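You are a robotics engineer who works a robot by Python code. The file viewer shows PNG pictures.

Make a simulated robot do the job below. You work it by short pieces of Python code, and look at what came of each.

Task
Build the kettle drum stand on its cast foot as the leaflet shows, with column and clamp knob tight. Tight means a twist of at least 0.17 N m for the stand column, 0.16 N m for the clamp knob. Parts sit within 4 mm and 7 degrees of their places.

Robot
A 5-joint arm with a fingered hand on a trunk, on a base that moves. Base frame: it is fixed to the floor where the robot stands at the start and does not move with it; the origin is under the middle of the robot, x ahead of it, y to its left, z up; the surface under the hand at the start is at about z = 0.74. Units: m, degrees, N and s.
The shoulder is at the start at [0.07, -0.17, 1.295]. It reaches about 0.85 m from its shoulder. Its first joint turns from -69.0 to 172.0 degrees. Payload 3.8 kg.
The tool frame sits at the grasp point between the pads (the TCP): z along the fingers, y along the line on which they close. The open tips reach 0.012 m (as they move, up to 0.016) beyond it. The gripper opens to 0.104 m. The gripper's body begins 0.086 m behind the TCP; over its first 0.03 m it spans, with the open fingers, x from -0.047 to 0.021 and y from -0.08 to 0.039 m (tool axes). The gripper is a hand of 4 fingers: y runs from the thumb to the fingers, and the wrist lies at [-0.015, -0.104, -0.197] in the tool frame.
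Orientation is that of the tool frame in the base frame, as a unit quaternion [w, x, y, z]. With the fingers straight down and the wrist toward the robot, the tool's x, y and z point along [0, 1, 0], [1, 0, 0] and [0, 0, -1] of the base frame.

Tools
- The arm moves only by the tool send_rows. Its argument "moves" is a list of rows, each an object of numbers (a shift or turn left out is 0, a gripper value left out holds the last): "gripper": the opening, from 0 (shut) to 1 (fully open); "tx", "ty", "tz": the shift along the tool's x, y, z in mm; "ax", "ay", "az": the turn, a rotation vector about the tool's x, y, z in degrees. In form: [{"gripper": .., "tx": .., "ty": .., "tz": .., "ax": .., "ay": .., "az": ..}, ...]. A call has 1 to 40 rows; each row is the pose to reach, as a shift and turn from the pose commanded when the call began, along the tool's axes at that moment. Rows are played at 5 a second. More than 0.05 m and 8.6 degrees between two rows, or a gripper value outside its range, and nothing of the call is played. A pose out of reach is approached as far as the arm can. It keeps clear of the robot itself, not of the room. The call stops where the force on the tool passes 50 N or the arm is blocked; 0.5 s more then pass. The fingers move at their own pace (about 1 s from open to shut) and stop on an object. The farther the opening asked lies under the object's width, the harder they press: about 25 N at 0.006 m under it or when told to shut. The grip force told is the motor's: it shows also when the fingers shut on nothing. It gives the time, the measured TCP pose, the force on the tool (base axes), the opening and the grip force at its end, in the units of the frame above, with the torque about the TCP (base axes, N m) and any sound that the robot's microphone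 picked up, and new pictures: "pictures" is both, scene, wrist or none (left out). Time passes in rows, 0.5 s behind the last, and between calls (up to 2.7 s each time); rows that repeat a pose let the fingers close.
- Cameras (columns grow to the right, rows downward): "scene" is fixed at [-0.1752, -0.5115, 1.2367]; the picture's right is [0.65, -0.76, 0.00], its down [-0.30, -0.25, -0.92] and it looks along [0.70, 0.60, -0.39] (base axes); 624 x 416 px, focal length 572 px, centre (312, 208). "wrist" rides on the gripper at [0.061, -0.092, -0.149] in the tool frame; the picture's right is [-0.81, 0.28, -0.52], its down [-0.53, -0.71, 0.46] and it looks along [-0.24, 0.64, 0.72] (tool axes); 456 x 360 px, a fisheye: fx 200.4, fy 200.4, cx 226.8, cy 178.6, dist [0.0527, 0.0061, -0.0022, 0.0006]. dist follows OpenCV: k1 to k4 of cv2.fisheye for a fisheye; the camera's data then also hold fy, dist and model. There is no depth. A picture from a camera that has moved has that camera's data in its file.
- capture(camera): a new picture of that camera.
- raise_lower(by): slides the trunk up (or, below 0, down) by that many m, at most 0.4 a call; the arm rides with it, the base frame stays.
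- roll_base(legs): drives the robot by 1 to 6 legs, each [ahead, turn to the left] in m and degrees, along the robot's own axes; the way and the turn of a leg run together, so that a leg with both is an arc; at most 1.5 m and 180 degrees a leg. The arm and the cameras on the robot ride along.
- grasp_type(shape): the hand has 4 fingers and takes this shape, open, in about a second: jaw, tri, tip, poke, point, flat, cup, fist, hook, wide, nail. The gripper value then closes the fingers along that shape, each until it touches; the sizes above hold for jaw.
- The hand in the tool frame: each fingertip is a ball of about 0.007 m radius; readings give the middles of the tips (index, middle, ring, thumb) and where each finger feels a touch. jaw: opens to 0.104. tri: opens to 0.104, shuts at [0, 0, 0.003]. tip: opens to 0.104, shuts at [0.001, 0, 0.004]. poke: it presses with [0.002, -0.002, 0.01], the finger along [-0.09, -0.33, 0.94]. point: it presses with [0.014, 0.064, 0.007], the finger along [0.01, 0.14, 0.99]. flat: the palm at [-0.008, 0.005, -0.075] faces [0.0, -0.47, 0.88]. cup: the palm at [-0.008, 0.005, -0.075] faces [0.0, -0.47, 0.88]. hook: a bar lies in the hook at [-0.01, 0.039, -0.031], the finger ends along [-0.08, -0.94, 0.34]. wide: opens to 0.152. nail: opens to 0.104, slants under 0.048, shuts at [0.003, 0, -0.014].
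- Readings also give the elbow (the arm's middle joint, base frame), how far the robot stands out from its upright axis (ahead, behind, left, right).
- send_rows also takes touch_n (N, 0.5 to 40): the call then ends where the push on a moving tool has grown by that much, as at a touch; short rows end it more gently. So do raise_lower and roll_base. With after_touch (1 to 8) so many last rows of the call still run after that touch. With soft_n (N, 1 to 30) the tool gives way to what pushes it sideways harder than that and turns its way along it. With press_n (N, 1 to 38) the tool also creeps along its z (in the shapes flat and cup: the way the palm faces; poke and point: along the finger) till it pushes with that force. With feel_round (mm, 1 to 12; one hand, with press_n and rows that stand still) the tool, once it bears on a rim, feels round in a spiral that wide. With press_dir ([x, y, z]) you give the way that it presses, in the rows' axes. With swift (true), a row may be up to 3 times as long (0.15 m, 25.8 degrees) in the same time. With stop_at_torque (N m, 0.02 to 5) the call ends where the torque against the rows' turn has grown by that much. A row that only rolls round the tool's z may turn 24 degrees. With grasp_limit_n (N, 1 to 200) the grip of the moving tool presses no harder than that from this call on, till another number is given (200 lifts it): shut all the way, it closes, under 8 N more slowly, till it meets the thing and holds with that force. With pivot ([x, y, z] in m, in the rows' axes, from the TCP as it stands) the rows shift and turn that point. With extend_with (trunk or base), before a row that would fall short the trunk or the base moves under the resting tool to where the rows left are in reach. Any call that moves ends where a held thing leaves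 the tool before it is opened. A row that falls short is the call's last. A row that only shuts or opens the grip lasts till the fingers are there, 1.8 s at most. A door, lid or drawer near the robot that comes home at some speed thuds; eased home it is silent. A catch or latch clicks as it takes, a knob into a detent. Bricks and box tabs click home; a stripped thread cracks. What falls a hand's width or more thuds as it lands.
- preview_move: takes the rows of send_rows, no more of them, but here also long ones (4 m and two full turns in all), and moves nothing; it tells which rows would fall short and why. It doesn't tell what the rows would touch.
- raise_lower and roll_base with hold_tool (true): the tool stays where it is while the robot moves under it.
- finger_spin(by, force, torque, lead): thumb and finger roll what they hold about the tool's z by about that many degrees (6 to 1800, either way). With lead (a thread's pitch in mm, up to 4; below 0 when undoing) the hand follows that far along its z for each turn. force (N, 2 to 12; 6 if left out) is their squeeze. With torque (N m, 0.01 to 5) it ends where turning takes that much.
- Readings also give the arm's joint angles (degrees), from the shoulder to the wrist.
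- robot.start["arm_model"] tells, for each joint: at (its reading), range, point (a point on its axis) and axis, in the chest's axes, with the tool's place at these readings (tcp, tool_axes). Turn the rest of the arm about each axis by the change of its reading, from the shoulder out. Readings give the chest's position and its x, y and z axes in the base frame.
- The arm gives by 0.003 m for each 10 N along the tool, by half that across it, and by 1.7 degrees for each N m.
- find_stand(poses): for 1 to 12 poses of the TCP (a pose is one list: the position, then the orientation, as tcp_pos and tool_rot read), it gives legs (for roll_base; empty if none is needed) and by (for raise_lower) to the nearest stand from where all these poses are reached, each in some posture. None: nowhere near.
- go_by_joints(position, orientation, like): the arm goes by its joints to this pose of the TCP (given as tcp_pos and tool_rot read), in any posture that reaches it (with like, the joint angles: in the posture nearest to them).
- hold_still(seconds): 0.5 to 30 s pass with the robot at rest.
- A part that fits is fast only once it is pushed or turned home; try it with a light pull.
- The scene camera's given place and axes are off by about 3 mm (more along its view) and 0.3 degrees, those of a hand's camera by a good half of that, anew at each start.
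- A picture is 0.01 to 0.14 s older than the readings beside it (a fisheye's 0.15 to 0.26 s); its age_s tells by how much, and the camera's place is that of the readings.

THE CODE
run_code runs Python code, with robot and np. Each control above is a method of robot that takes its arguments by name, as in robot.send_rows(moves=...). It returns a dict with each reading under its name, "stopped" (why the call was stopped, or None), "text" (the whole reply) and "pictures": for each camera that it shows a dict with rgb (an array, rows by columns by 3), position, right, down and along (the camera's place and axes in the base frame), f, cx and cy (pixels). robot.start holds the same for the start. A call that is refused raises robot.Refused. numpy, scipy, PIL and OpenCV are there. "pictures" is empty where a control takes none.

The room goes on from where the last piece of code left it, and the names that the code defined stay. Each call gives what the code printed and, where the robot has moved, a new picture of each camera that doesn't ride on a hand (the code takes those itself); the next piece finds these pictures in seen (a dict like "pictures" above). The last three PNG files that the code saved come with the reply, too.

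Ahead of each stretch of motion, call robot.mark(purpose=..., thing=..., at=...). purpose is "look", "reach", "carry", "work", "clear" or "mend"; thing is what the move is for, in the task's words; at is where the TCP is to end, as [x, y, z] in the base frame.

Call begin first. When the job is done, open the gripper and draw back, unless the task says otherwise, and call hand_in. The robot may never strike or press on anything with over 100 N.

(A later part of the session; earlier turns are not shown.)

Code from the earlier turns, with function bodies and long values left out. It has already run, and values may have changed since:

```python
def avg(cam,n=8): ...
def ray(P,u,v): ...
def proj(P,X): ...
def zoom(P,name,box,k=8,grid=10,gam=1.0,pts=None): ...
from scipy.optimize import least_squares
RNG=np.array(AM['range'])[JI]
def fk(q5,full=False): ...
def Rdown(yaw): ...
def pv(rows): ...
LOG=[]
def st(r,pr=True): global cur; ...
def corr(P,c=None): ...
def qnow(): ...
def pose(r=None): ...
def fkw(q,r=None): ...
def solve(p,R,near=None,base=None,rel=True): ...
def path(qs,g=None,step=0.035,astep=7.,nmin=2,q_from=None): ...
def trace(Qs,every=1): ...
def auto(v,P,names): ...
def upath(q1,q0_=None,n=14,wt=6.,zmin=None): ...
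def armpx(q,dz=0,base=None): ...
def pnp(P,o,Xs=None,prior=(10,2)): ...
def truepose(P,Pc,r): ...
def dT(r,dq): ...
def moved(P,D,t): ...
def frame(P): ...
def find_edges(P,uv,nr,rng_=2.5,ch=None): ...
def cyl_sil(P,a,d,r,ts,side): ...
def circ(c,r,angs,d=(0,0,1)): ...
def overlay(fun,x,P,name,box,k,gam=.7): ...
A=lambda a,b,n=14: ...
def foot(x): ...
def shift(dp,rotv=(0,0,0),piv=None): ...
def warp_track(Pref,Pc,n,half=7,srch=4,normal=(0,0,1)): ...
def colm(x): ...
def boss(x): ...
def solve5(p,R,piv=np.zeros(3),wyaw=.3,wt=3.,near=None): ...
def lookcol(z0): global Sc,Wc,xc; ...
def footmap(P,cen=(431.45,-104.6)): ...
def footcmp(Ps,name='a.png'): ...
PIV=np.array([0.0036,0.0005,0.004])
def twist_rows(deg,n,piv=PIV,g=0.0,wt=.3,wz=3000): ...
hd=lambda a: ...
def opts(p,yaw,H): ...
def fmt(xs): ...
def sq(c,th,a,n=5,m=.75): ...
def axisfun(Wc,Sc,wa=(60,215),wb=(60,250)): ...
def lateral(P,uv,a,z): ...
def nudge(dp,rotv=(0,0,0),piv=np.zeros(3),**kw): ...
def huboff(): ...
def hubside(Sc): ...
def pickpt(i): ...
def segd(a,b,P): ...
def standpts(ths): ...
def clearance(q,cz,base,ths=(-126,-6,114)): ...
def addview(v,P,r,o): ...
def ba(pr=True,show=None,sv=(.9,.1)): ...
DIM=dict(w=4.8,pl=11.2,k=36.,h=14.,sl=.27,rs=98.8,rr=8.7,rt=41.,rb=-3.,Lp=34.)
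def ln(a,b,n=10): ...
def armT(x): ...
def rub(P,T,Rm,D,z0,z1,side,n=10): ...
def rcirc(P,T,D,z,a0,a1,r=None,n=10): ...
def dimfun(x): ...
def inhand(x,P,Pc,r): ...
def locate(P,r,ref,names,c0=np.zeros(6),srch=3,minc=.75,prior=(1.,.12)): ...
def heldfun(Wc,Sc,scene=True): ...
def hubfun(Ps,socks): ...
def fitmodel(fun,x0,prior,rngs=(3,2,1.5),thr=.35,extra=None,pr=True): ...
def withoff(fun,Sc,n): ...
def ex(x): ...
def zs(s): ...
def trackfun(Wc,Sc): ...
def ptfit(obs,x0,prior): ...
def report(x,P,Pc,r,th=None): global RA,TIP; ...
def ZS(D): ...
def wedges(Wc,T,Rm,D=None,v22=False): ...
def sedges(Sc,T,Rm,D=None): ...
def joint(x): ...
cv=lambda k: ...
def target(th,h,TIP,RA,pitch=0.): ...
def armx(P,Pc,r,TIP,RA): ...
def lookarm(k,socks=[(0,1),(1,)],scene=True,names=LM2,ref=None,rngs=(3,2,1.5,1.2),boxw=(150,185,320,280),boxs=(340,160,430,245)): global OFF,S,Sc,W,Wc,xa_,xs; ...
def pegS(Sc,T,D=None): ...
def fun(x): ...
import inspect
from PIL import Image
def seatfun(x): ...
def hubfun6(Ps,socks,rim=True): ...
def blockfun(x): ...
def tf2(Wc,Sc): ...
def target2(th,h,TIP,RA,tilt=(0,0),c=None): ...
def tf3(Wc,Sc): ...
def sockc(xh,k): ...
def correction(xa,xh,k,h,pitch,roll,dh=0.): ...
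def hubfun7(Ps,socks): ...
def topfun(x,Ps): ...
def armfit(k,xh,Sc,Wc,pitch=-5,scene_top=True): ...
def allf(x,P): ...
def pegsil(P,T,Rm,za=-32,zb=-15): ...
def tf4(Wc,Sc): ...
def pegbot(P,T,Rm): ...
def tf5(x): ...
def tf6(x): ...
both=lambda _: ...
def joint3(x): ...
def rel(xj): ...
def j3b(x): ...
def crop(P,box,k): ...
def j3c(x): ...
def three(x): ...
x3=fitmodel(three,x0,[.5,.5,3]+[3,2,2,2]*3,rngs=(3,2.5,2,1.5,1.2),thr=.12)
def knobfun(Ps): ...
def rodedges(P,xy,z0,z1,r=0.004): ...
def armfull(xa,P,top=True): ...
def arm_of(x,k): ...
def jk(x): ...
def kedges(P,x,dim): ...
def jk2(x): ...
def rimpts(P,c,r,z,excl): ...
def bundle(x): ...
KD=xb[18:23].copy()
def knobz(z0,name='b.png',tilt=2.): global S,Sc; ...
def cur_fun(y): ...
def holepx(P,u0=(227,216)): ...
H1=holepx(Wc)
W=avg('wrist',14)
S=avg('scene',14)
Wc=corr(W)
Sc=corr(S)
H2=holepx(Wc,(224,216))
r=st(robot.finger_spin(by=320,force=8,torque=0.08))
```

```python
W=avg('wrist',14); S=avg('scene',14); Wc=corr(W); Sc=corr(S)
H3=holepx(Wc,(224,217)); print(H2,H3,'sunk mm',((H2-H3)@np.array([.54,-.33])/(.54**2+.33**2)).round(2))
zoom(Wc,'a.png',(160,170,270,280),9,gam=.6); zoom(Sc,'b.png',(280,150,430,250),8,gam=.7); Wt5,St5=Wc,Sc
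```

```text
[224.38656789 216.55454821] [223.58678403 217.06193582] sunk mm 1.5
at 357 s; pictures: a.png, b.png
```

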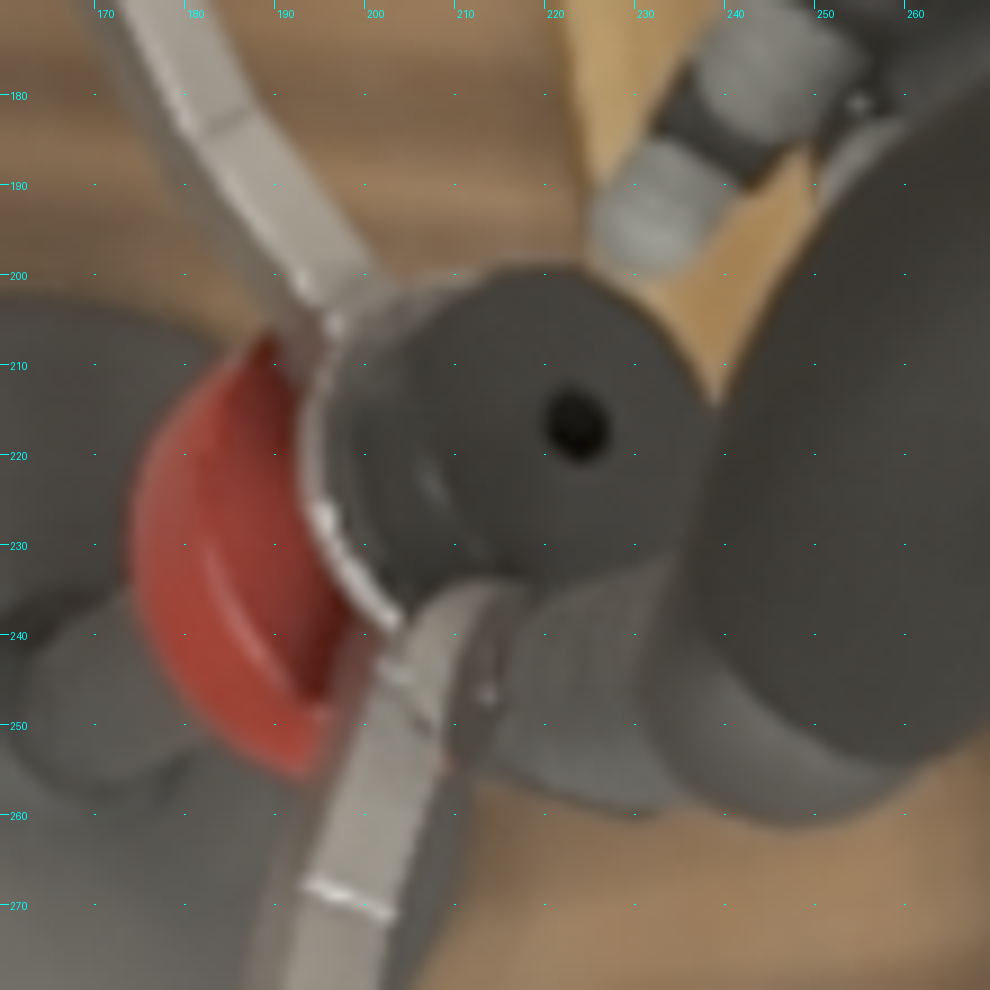

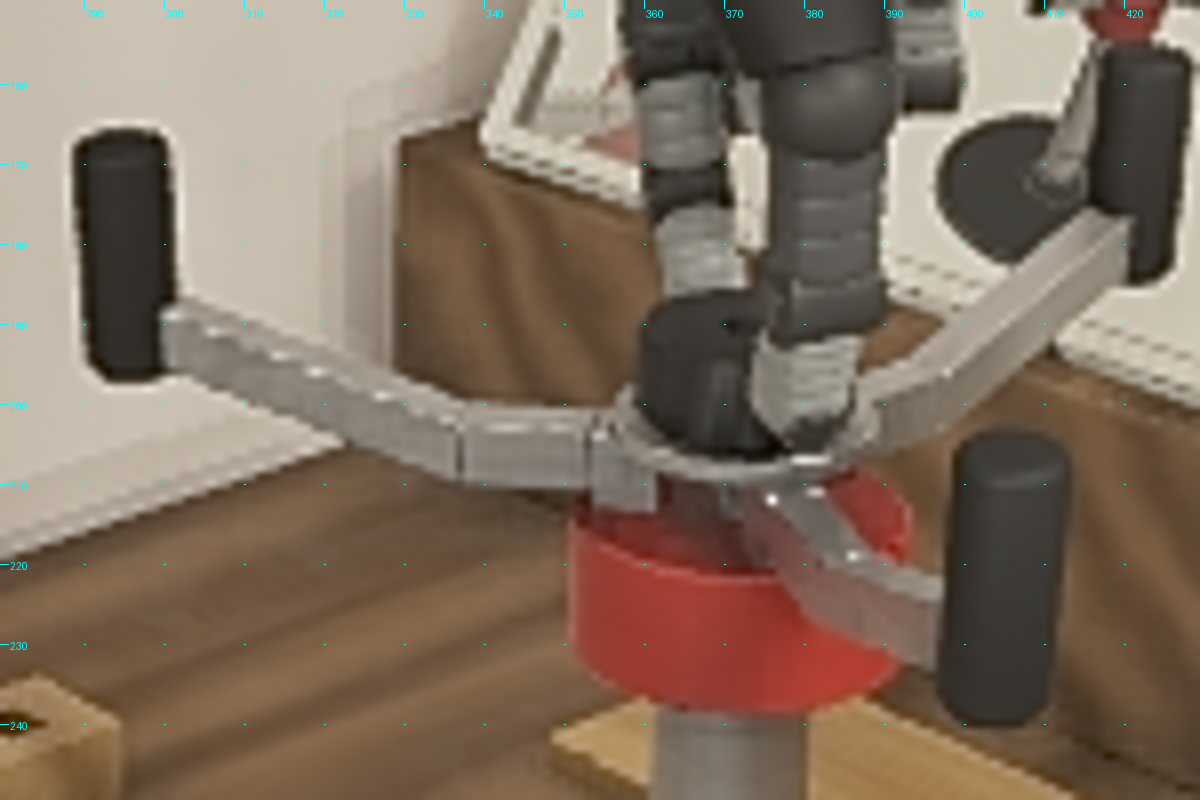

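```python
caps=[robot.capture(camera='wrist') for _ in range(6)]
P=Wc; M=np.stack([P['right'],P['down'],P['along']],1); p,R=pose()
cam_t=np.array([.061,-.092,-.149])+R.T@(Wc['position']-np.array(W['position']))
d=R.T@np.array(ray(Wc,H3)).reshape(-1)[-3:]
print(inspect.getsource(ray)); print(cam_t,d)
for zt in (0.0015,0.0025,0.0035): print(zt,((cam_t+d*(zt-cam_t[2])/d[2])*1000).round(1))
# the same for the knob as gripped over the rod (touch centre (0.4,-0.9), top 2.3 mm above the TCP)
d0=R.T@np.array(ray(Wc,np.array([227.3,217.0]))).reshape(-1)[-3:]
for zt in (-0.002,-0.0035,-0.005): print('held',zt,((cam_t+d0*(zt-cam_t[2])/d0[2])*1000).round(1))
print([l.get('touch') for l in LOG[25:28]], PIV)
```

```text
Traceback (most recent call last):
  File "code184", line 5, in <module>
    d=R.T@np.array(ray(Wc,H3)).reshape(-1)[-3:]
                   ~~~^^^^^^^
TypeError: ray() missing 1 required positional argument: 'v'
at 357 s; pictures: none, as the robot has not moved
```

```python
def intool(uv,zt):
    d=R.T@np.array(ray(Wc,*uv)).reshape(-1)[-3:]; return ((cam_t+d*(zt-cam_t[2])/d[2])*1000).round(1)
for zt in (0.0015,0.0025,0.0035): print('now',intool(H3,zt))
for zt in (-0.002,-0.0035,-0.005): print('held',intool((227.3,217.0),zt))
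print([l.get('touch') for l in LOG[25:28]], PIV)
```

```text
now [-0.6 -0.7  1.5]
now [-1.  -0.1  2.5]
now [-1.4  0.5  3.5]
held [-2.6 -0.8 -2. ]
held [-2.  -1.7 -3.5]
held [-1.3 -2.7 -5. ]
[[[0.0058, 0.0121, 0.004], [-0.0076, 0.0141, 0.0031], None, [-0.0013, -0.013, 0.0019]], [[0.0066, 0.0107, 0.004], [-0.0071, 0.0126, 0.0033], None, [-0.0022, -0.0139, 0.0026]], [[0.0064, 0.0108, 0.0038], [-0.007, 0.0127, 0.0039], None, [-0.0011, -0.013, 0.0027]]] [0.0036 0.0005 0.004 ]
at 357 s; pictures: none, as the robot has not moved
```

```python
TG=np.array([0.4308,-0.1018,0.9462])
robot.mark(purpose='reach',thing='clamp knob',at=[float(v) for v in TG])
r=st(robot.raise_lower(by=0.022))
r=st(robot.grasp_type(shape='tri'))
p,R=pose(); q,dz=solve(np.r_[TG[:2],p[2]],Rdown(62)); print(q.round(1),dz); assert abs(dz)<0.008
rows,Qs=path(q,g=0.55,nmin=4); r=st(robot.send_rows(moves=rows,grasp_limit_n=200))
```

```text
t 357.6 stop None | tcp [0.4309, -0.1041, 0.9752] yaw 51.8 zaxis [-0.006 -0.004 -1.   ] | F [0.1, 0.1, -0.3] T [0.01, -0.02, 0.0] | w 0.0414 0.1 | q [-54.0, 85.7, 0.0, 108.4, 0.0, -14.2, 80.2] chest [-0.1015, -0.0439, 1.4343]
t 358.5 stop None | tcp [0.431, -0.1036, 0.9755] yaw 51.8 zaxis [-0.008 -0.006 -1.   ] | F [0.2, 0.2, -0.6] T [0.0, -0.02, 0.0] | w 0.0981 0.1 | q [-54.0, 85.7, 0.0, 108.4, 0.0, -14.2, 80.2] chest [-0.1017, -0.0436, 1.4343]
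[-54.6  87.6 105.3  -5.1  73.9] -0.001626102919179592
t 359.8 stop None | tcp [0.4317, -0.1022, 0.9776] yaw 62.1 zaxis [ 0.  0. -1.] | F [-0.1, -0.4, -0.2] T [0.01, -0.02, 0.02] | w 0.056 0.1 | q [-54.6, 87.5, 0.0, 105.1, 0.0, -4.9, 73.7] chest [-0.1016, -0.0436, 1.4343]
    {"joints allow a turn about the tool's z of": [20.0, 0.0]}
at 360 s; pictures: scene
```

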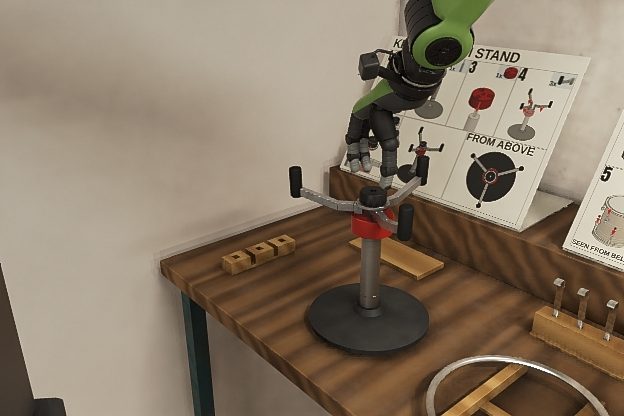

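```python
W=avg('wrist',10); S=avg('scene',6); Wc=corr(W); Sc=corr(S); p,R=pose()
uv0=proj(Wc,np.array([[0.4328,-0.1022,0.9503]]))[0]; Hh=holepx(Wc,uv0); zt=np.mean([cur['tcp_pos'][2],fkw(qnow())[0][2]+0]) ; print(uv0,Hh,p,fkw(qnow())[0])
ztop=0.0025+(cur['chest position'][2]-1.4133)+(fk(qnow())[0][2]-fk(np.array([-54.0,85.5,108.3,-14.1,80.0]))[0][2])
print('ztop',ztop,'knob in finger frame',intool(Hh,ztop)+[2.7,0.3,0])
zoom(Wc,'a.png',(150,150,280,290),8,gam=.6); zoom(Sc,'b.png',(330,140,420,230),11,gam=.7); print(cur['fingertips'])
```

```text
[212.76516986 224.7319243 ] [213.31145356 225.69556608] [ 0.4317 -0.1022  0.9776] [ 0.43136021 -0.10220583  0.9762867 ]
ztop 0.02556925468732196 knob in finger frame [-0.3 -0.3 25.6]
[[0.0079, 0.0365, 0.0035], [-0.0086, 0.0351, 0.0039], [-0.0255, -0.0074, -0.0563], [0.0005, -0.0347, 0.003]]
at 360 s; pictures: a.png, b.png
```

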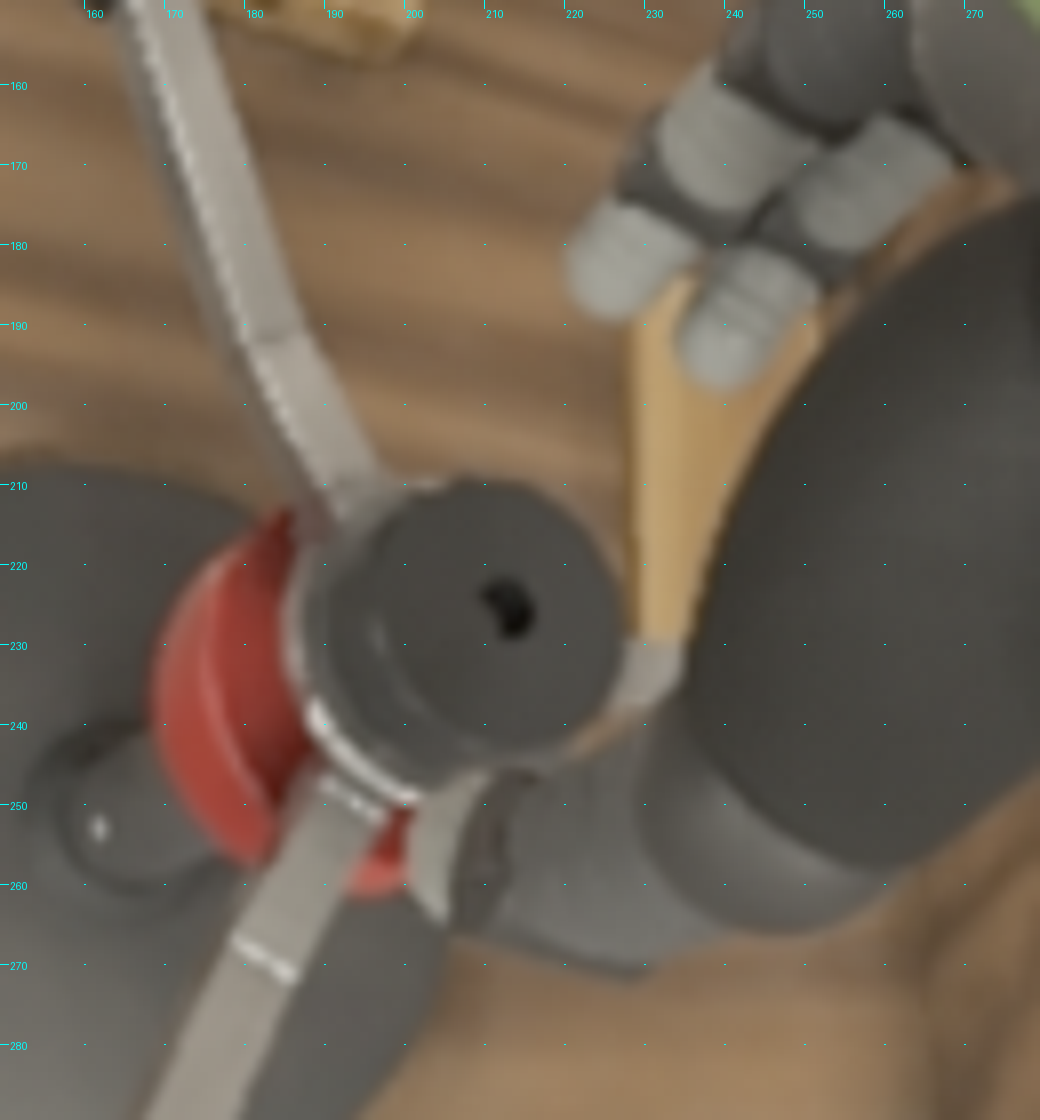

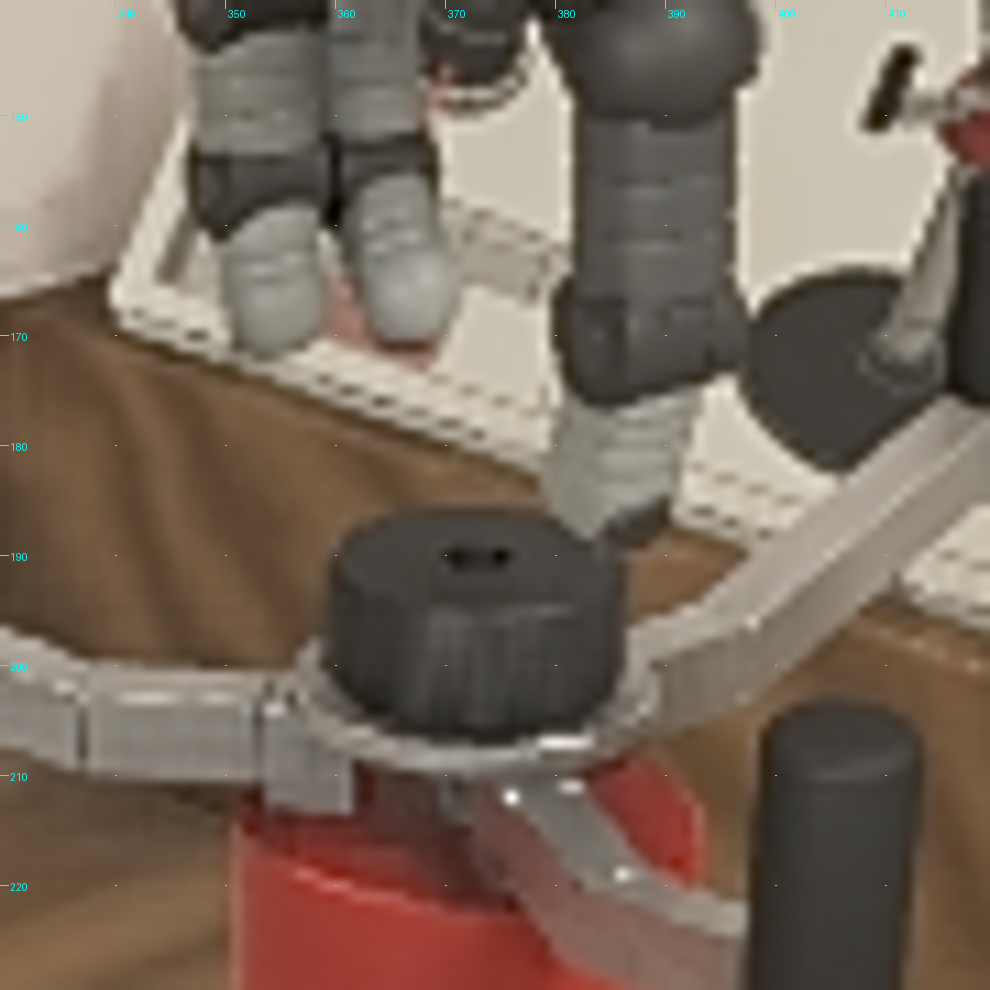

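```python
Wpre,Spre=Wc,Sc
r=st(robot.raise_lower(by=-0.030,touch_n=5))
r=st(robot.send_rows(moves=[{'gripper':0.4},{'gripper':0.0},{'gripper':0.0}])); print(r['fingertips'])
p,R=pose(); rows,Qs=twist_rows(-26,17,piv=np.array([-0.0003,-0.0003,0.004]),g=0.0,wt=2,wz=1000); trace(Qs,4); pv(rows)
```

```text
t 362.5 stop None | tcp [0.432, -0.1021, 0.9474] yaw 62.0 zaxis [ 0.     0.002 -1.   ] | F [0.5, 0.2, -0.3] T [0.0, 0.02, 0.0] | w 0.057 0.1 | q [-54.6, 87.4, 0.0, 105.2, 0.0, -5.1, 73.7] chest [-0.1026, -0.0421, 1.4037]
t 365.0 stop None | tcp [0.4322, -0.1018, 0.9475] yaw 62.0 zaxis [ 0.  0. -1.] | F [0.4, 0.8, -0.2] T [-0.01, 0.01, 0.04] | w 0.0285 17.5 | q [-54.6, 87.5, 0.0, 105.2, 0.0, -5.1, 73.7] chest [-0.1023, -0.0417, 1.4038]
    {'mean force': [0.17, 0.69, 0.17], 'touch': [[0.0075, 0.0146, 0.0041], [-0.0063, 0.0162, 0.0039], None, [-0.0002, -0.0195, 0.0027]], "joints allow a turn about the tool's z of": [20.0, 0.0]}
[[0.0096, 0.019, 0.0038], [-0.0089, 0.0195, 0.0042], [-0.0245, -0.0063, -0.0629], [0.0003, -0.0255, 0.0027]]
    [-54.  87. 106.  -7.  75.] [ 0.431 -0.1    0.945] tilt 0.1 yaw 60
    [-54.  86. 108. -12.  78.] [ 0.431 -0.1    0.945] tilt 0.2 yaw 54
    [-53.  84. 110. -18.  82.] [ 0.431 -0.1    0.945] tilt 0.1 yaw 48
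    [-52.  83. 112. -24.  85.] [ 0.431 -0.1    0.946] tilt 0.5 yaw 42
    [-51.  80. 114. -29.  88.] [ 0.431 -0.1    0.948] tilt 1.4 yaw 36
    [-51.  80. 114. -29.  88.] [ 0.431 -0.1    0.948] tilt 1.4 yaw 36
at 365 s; pictures: scene
```

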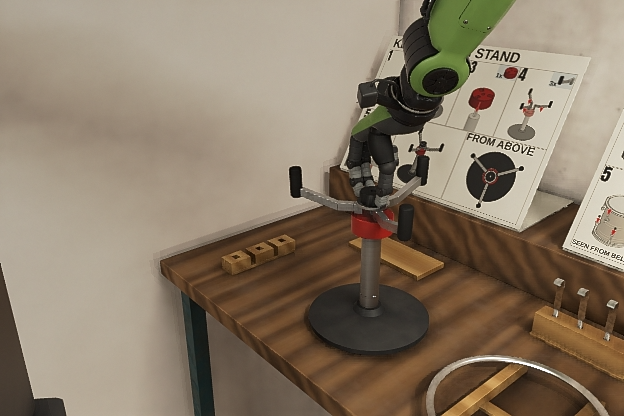

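```python
p,R=pose(); robot.mark(purpose='work',thing='clamp knob',at=[float(v) for v in p])
rows,Qs=twist_rows(-24,16,piv=np.array([0.0,-0.001,0.004]),g=0.0,wt=2,wz=1000)
r=st(robot.send_rows(moves=rows,stop_at_torque=0.21)); print(r['text'])
```

```text
t 367.0 stop stopped in row 6: the torque grew by the amount asked; the commanded pose is now the measured one | tcp [0.43, -0.0991, 0.9457] yaw 55.8 zaxis [-0.004 -0.001 -1.   ] | F [-1.6, 0.9, 0.3] T [0.01, 0.04, 0.2] | w 0.027 25.2 | q [-54.0, 86.2, 0.0, 107.5, 0.0, -11.0, 77.6] chest [-0.1026, -0.0419, 1.4038]
    {'touch': [[0.0053, 0.0149, 0.0042], [-0.0073, 0.0165, 0.0023], None, [-0.0018, -0.019, 0.0026]], "joints allow a turn about the tool's z of": [10.0, 0.0], 'stopped in row 6': 'the torque grew by the amount asked; the commanded pose is now the measured one'}
time: 367.0
tcp_pos: [0.43, -0.0991, 0.9457]
tool_rot: [-0.002, 0.294, 0.956, -0.001]
contact_force: [-1.6, 0.9, 0.3]
wrist_torque: [0.01, 0.04, 0.2]
grip_width: 0.027
gripper_force: 25.2
shape: tri
fingertips: [[0.0087, 0.0182, 0.0041], [-0.009, 0.0211, 0.0032], [-0.0255, -0.0047, -0.0664], [-0.0027, -0.0239, 0.0016]]
touch: [[0.0053, 0.0149, 0.0042], [-0.0073, 0.0165, 0.0023], -, [-0.0018, -0.019, 0.0026]]
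joint angles: [-54.0, 86.2, 0.0, 107.5, 0.0, -11.0, 77.6]
elbow: [0.3063, -0.3518, 1.3673]
joints allow a turn about the tool's z of: [10.0, 0.0]
trunk travel left (down, up): [-0.857, 0.083]
robot x, y, heading: [-0.1037, -0.0445, 45.0]
stands out: [0.396, 0.272, 0.309, 0.571]
chest position: [-0.1026, -0.0419, 1.4038]
chest axes: [[0.7072, 0.7071, 0.0], [-0.7071, 0.7072, 0.0002], [0.0001, -0.0002, 1.0]]
stopped in row 6: the torque grew by the amount asked; the commanded pose is now the measured one
at 367 s; pictures: scene
```

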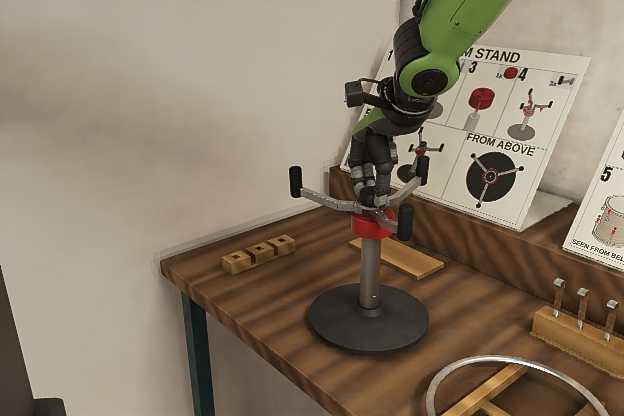

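```python
rows,Qs=twist_rows(-2.6,3,piv=np.array([0.0,-0.001,0.004]),g=0.0,wt=2,wz=1000)
r=st(robot.send_rows(moves=rows))
tz=[robot.capture(camera='scene').get('wrist_torque') for _ in range(4)]; print(tz)
```

```text
t 367.8 stop None | tcp [0.4302, -0.0991, 0.9456] yaw 53.4 zaxis [-0.003 -0.001 -1.   ] | F [-0.6, 0.4, 0.8] T [0.05, 0.01, 0.32] | w 0.027 25.2 | q [-53.7, 85.5, 0.0, 108.2, 0.0, -13.0, 78.9] chest [-0.1028, -0.0419, 1.4038]
    {'touch': [[0.006, 0.0141, 0.0041], [-0.0072, 0.0173, 0.0026], None, [-0.0025, -0.0201, 0.0021]], "joints allow a turn about the tool's z of": [0.0, -10.0]}
[None, None, None, None]
at 368 s; pictures: scene
```

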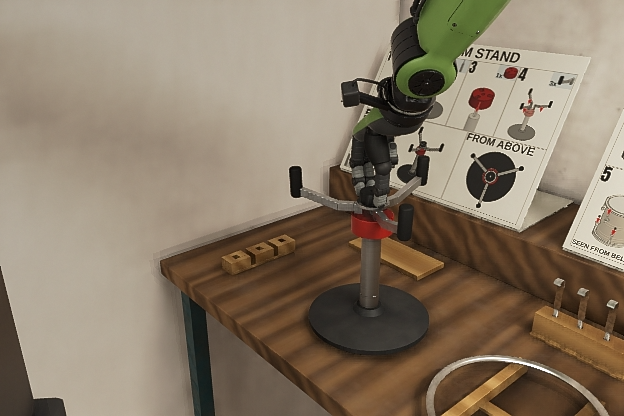

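```python
print([k for k in r.keys() if 'sound' in k or 'hear' in k])
p,R=pose(); robot.mark(purpose='clear',thing='clamp knob',at=[float(p[0]),float(p[1]),float(p[2]+0.078)])
r=st(robot.send_rows(moves=[{'gripper':0.62}]))
r=st(robot.raise_lower(by=0.078))
```

```text
[]
t 369.3 stop None | tcp [0.4303, -0.0994, 0.9454] yaw 53.0 zaxis [-0.002  0.001 -1.   ] | F [0.8, 0.2, 0.1] T [0.0, -0.01, -0.03] | w 0.0629 0.0 | q [-53.7, 85.4, 0.0, 108.4, 0.0, -13.5, 79.2] chest [-0.1024, -0.042, 1.4038]
    {'mean force': [0.04, 0.05, 0.67], "joints allow a turn about the tool's z of": [0.0, -10.0]}
t 370.8 stop None | tcp [0.4308, -0.1021, 1.0239] yaw 53.0 zaxis [-0.002  0.001 -1.   ] | F [0.1, 1.4, 0.7] T [-0.02, 0.05, 0.01] | w 0.0627 0.1 | q [-53.7, 85.3, 0.0, 108.3, 0.0, -13.5, 79.0] chest [-0.1018, -0.0425, 1.4819]
at 371 s; pictures: scene
```

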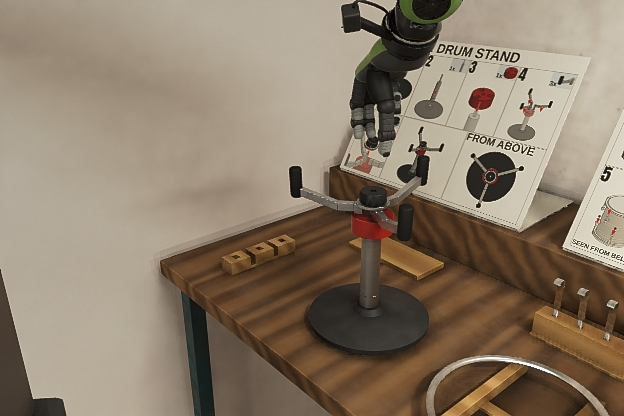

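```python
W=avg('wrist',12); S=avg('scene',14); Wc=corr(W); Sc=corr(S)
def three2(x):
    o=[]
    for k in range(3):
        xa=arm_of(x,k); T,Rm=armT(xa); D=DIM;b=D['w'];zs=ZS(D);h=D['h']
        s=np.sign((Rm.T@(Sc['position']-T([30,0,0])))[1])
        o+=[(Sc,T(ln([18,b,0],[34,b,0]))),(Sc,T(ln([18,-b,0],[34,-b,0]))),(Sc,T(ln([42,-s*b,zs(42)],[75,-s*b,zs(75)]))),(Sc,T(ln([44,s*b,zs(44)-h],[75,s*b,zs(75)-h]))),rub(Sc,T,Rm,D,24,42,1),rub(Sc,T,Rm,D,24,42,-1)]+sedges(Sc,T,Rm)[2:]
    return o
x0=x3.copy(); x0[:2]=[433.5,-102.4]; x0[11]=930.6
x4=fitmodel(three2,x0,[.5,.5,3]+[2,2,2,2]*3,rngs=(2.5,2,1.5,1.2),thr=.12)
print('heights',x4[3::4].round(1),'pitch',x4[4::4].round(1),'roll',x4[5::4].round(1),'heading play',x4[6::4].round(1))
f=lambda x:kedges(Sc,x,KD); xk_=fitmodel(f,np.r_[433.6,-102.3,930.3,0,0],[.5,.5,3,1.5,1.5],rngs=(2,1.5,1.2),thr=.1)
zoom(Sc,'a.png',(270,20,590,370),4,grid=0,gam=.85)
a=np.asarray(robot.start['pictures']['scene']['rgb'],float); b=S['rgb']*a.mean()/S['rgb'].mean()
Image.fromarray(np.uint8(np.clip(np.vstack([a,b]),0,255))).resize((1092,1456),Image.LANCZOS).save('b.png')
Image.fromarray(np.uint8(np.clip(W['rgb'],0,255))).resize((1140,900),Image.LANCZOS).save('w.png')
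```

```text
fit [ 433.74 -102.63   -6.27  930.84   -2.99   -0.42    0.65  930.6    -3.44    0.95    1.8   929.77   -2.73   -3.68   -0.93] sd [0.44 0.38 0.86 0.52 0.28 0.74 1.02 0.35 0.28 0.66 1.05 0.3  0.49 0.99 1.39] res [(10, 0.3), (10, -0.3), (9, 0.0), (10, -0.1), (10, 0.1), (10, -0.2), (10, 0.1), (10, 0.2), (10, -0.1), (9, 0.3), (10, -0.1), (10, 0.2), (10, -0.2), (8, 0.0), (10, -0.1), (10, 0.0), (10, -0.2), (10, 0.4), (10, 0.1), (10, -0.0), (10, 0.1)]
heights [930.8 930.6 929.8] pitch [-3.  -3.4 -2.7] roll [-0.4  1.  -3.7] heading play [ 0.6  1.8 -0.9]
fit [ 433.72 -102.67  930.49   -0.27   -1.65] sd [0.46 0.4  0.35 0.96 1.08] res [(6, -0.5), (5, 0.4), (10, 0.1), (7, -0.1), (5, -0.0)]
at 371 s; pictures: a.png, b.png, w.png
```

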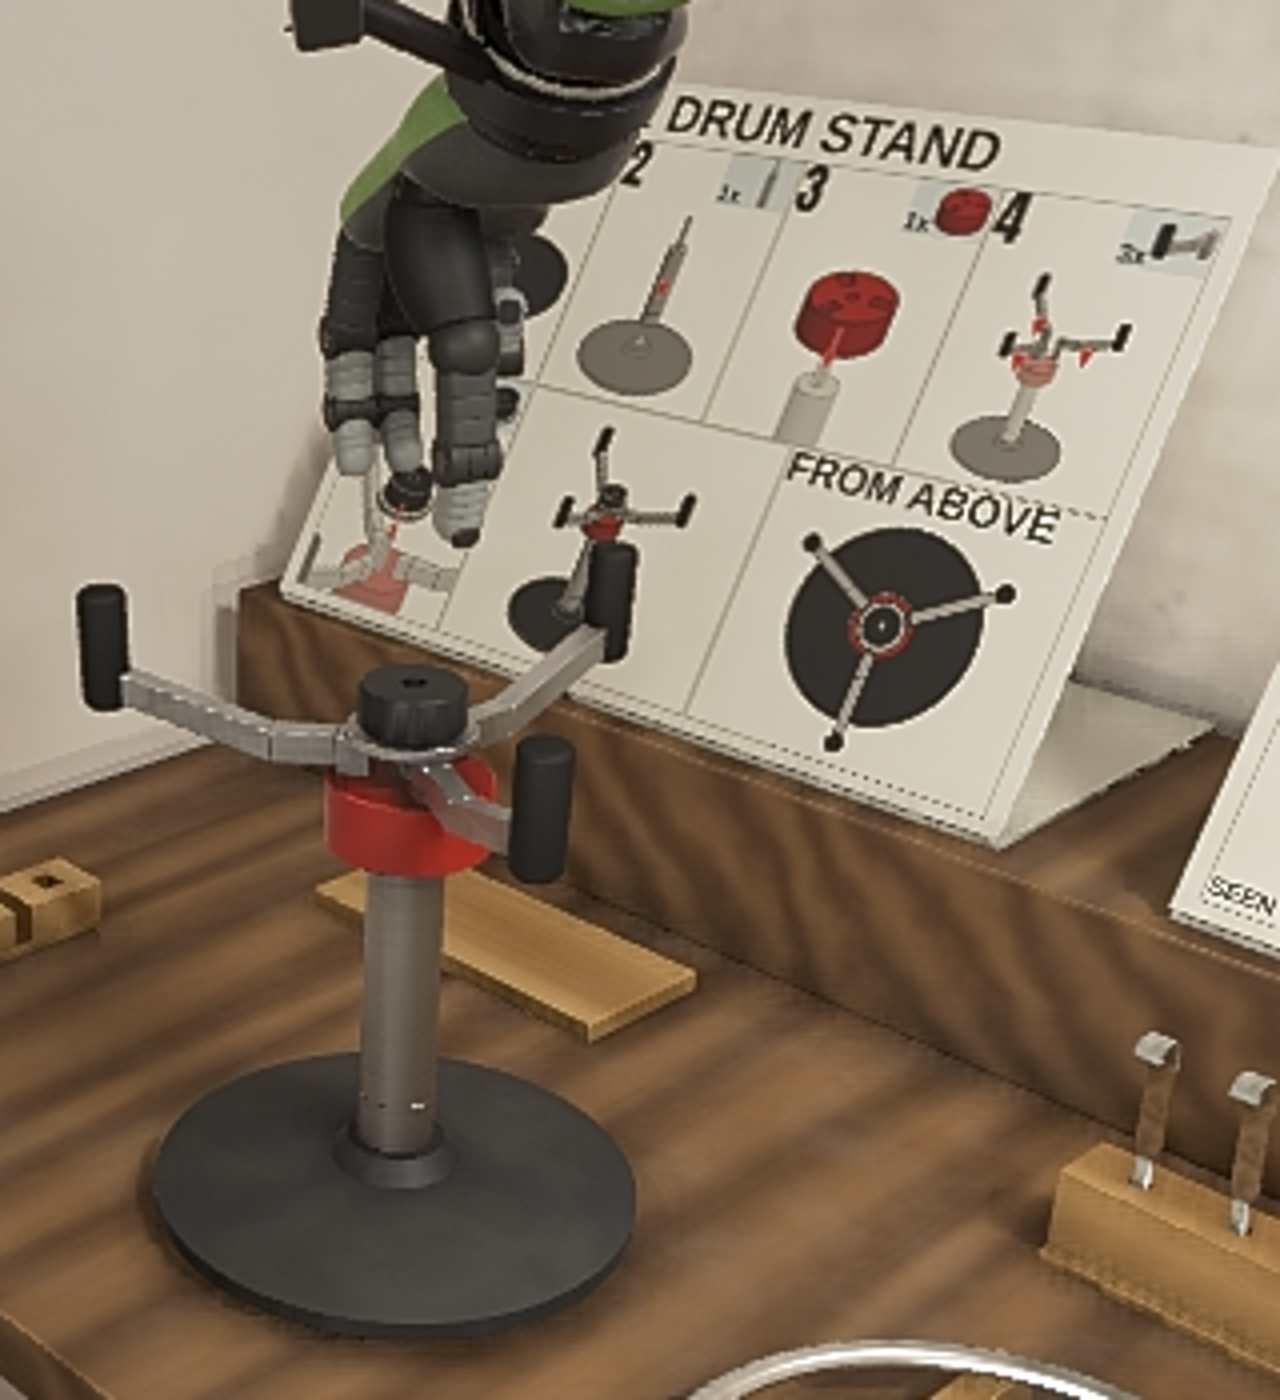

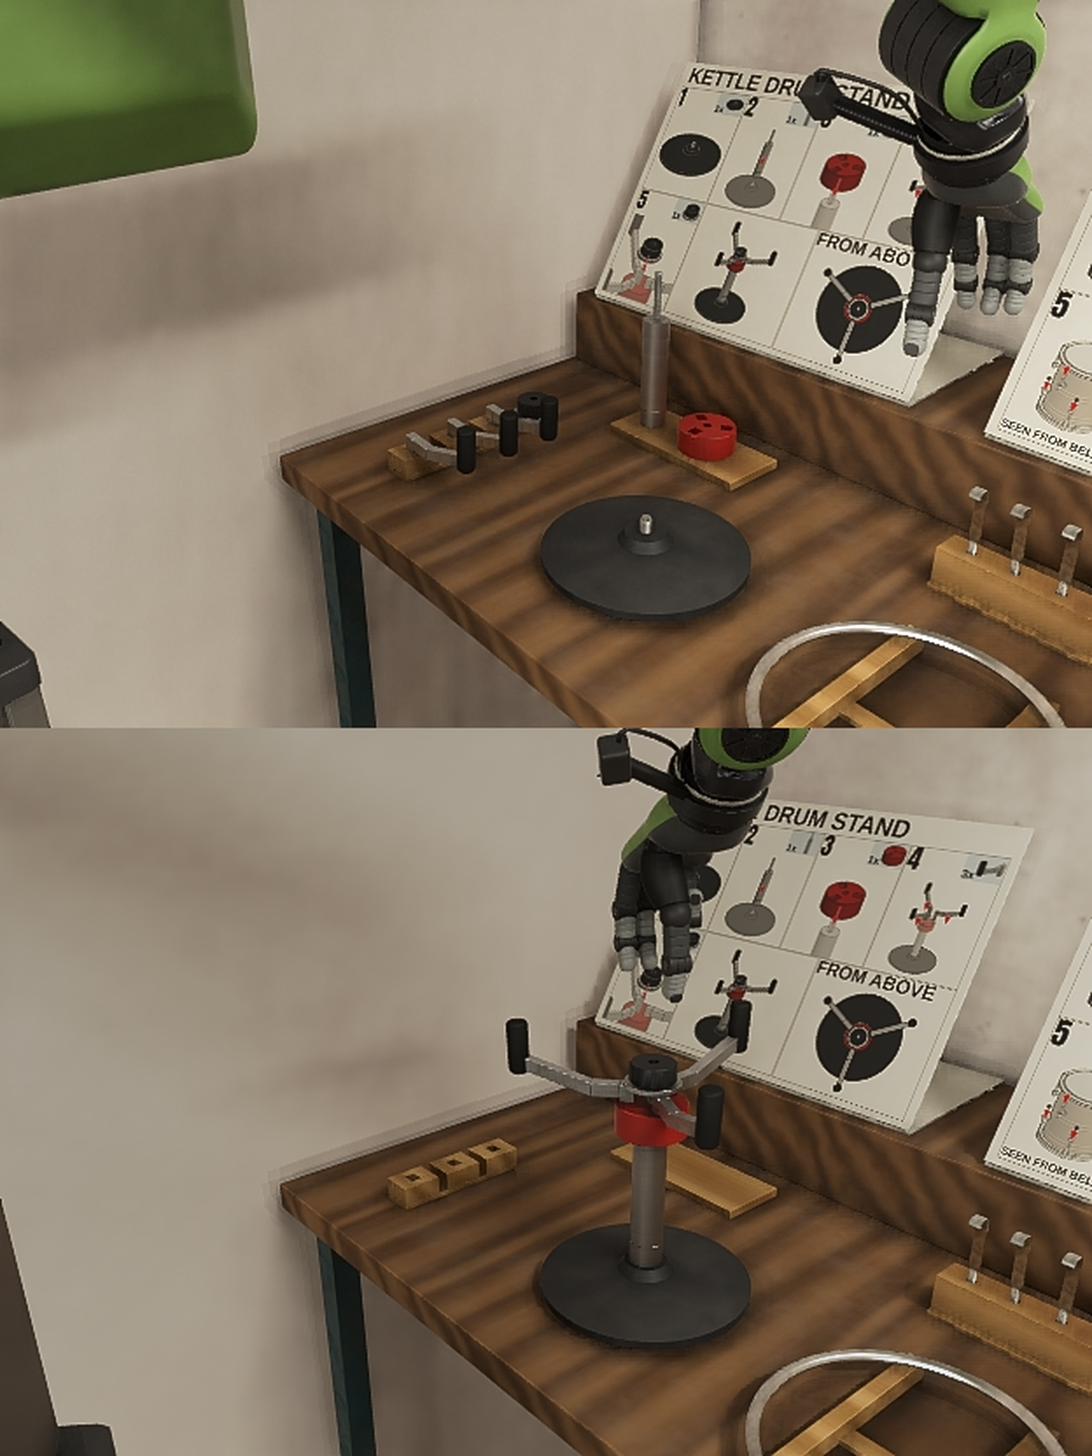

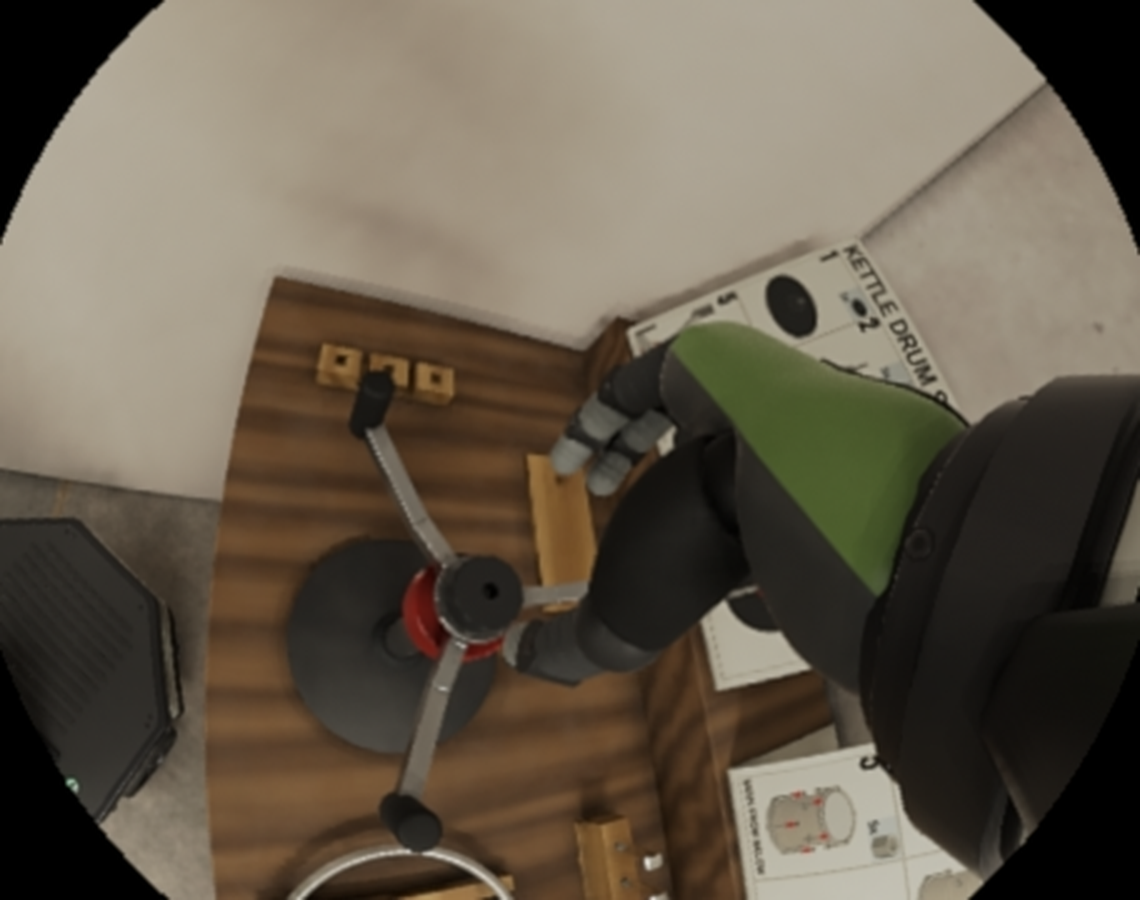

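```python
q_0=qnow(); p,R=pose()
def f(q):
    pp,RR=fkw(q); return np.r_[(pp-np.array([0.34,-0.06,1.10]))*300,RR[:2,2]*57.3*.5,(q-q_0)*.1]
q=least_squares(f,q_0,bounds=(RNG[:,0]+2,RNG[:,1]-2)).x
rows,Qs=path(q,g=1.0); trace(Qs); pv(rows)
zs=[fkw(x)[0][2] for x in Qs]; assert min(zs)>p[2]-0.003
robot.mark(purpose='clear',thing='kettle drum stand',at=[float(v) for v in fkw(q)[0]])
r=st(robot.send_rows(moves=rows))
```

```text
[-54.  86. 108. -12.  78.] [ 0.429 -0.098  1.024] tilt 0.1 yaw 55
    [-54.  88. 108.  -9.  76.] [ 0.426 -0.093  1.027] tilt 0.3 yaw 60
    [-55.  90. 107.  -4.  73.] [ 0.42  -0.086  1.031] tilt 0.6 yaw 67
    [-56.  93. 106.   1.  70.] [ 0.414 -0.08   1.036] tilt 1.0 yaw 74
    [-57.  95. 106.   6.  67.] [ 0.407 -0.074  1.041] tilt 1.6 yaw 81
    [-57.  98. 105.  11.  64.] [ 0.399 -0.069  1.046] tilt 2.3 yaw 88
    [-58. 101. 104.  16.  61.] [ 0.391 -0.064  1.052] tilt 3.3 yaw 94
    [-59. 103. 103.  21.  58.] [ 0.382 -0.06   1.058] tilt 4.4 yaw 101
    [-60. 106. 103.  26.  55.] [ 0.373 -0.057  1.065] tilt 5.8 yaw 108
    [-61. 108. 102.  32.  51.] [ 0.363 -0.054  1.072] tilt 7.4 yaw 115
    [-61. 111. 101.  37.  48.] [ 0.353 -0.052  1.08 ] tilt 9.2 yaw 121
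    [-62. 113. 101.  40.  46.] [ 0.347 -0.051  1.086] tilt 10.6 yaw 126
    [-62. 114. 101.  42.  45.] [ 0.343 -0.051  1.089] tilt 11.3 yaw 128
    [-62. 114. 101.  42.  45.] [ 0.343 -0.051  1.089] tilt 11.3 yaw 128
t 373.7 stop None | tcp [0.3429, -0.0501, 1.091] yaw 127.7 zaxis [-0.186  0.056 -0.981] | F [-0.7, 0.5, -0.3] T [-0.02, -0.02, 0.0] | w 0.0984 0.0 | q [-62.1, 113.8, 0.0, 100.9, 0.0, 41.6, 45.0] chest [-0.102, -0.0423, 1.4816]
    {"joints allow a turn about the tool's z of": [0.0, 0.0]}
at 374 s; pictures: scene
```

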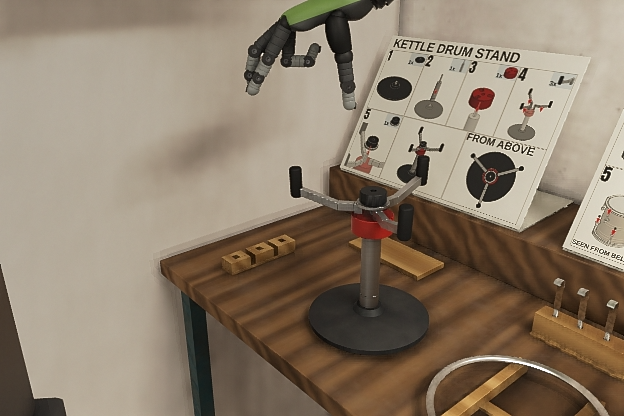

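Request:
hand_in()

```text
Handed in.
```

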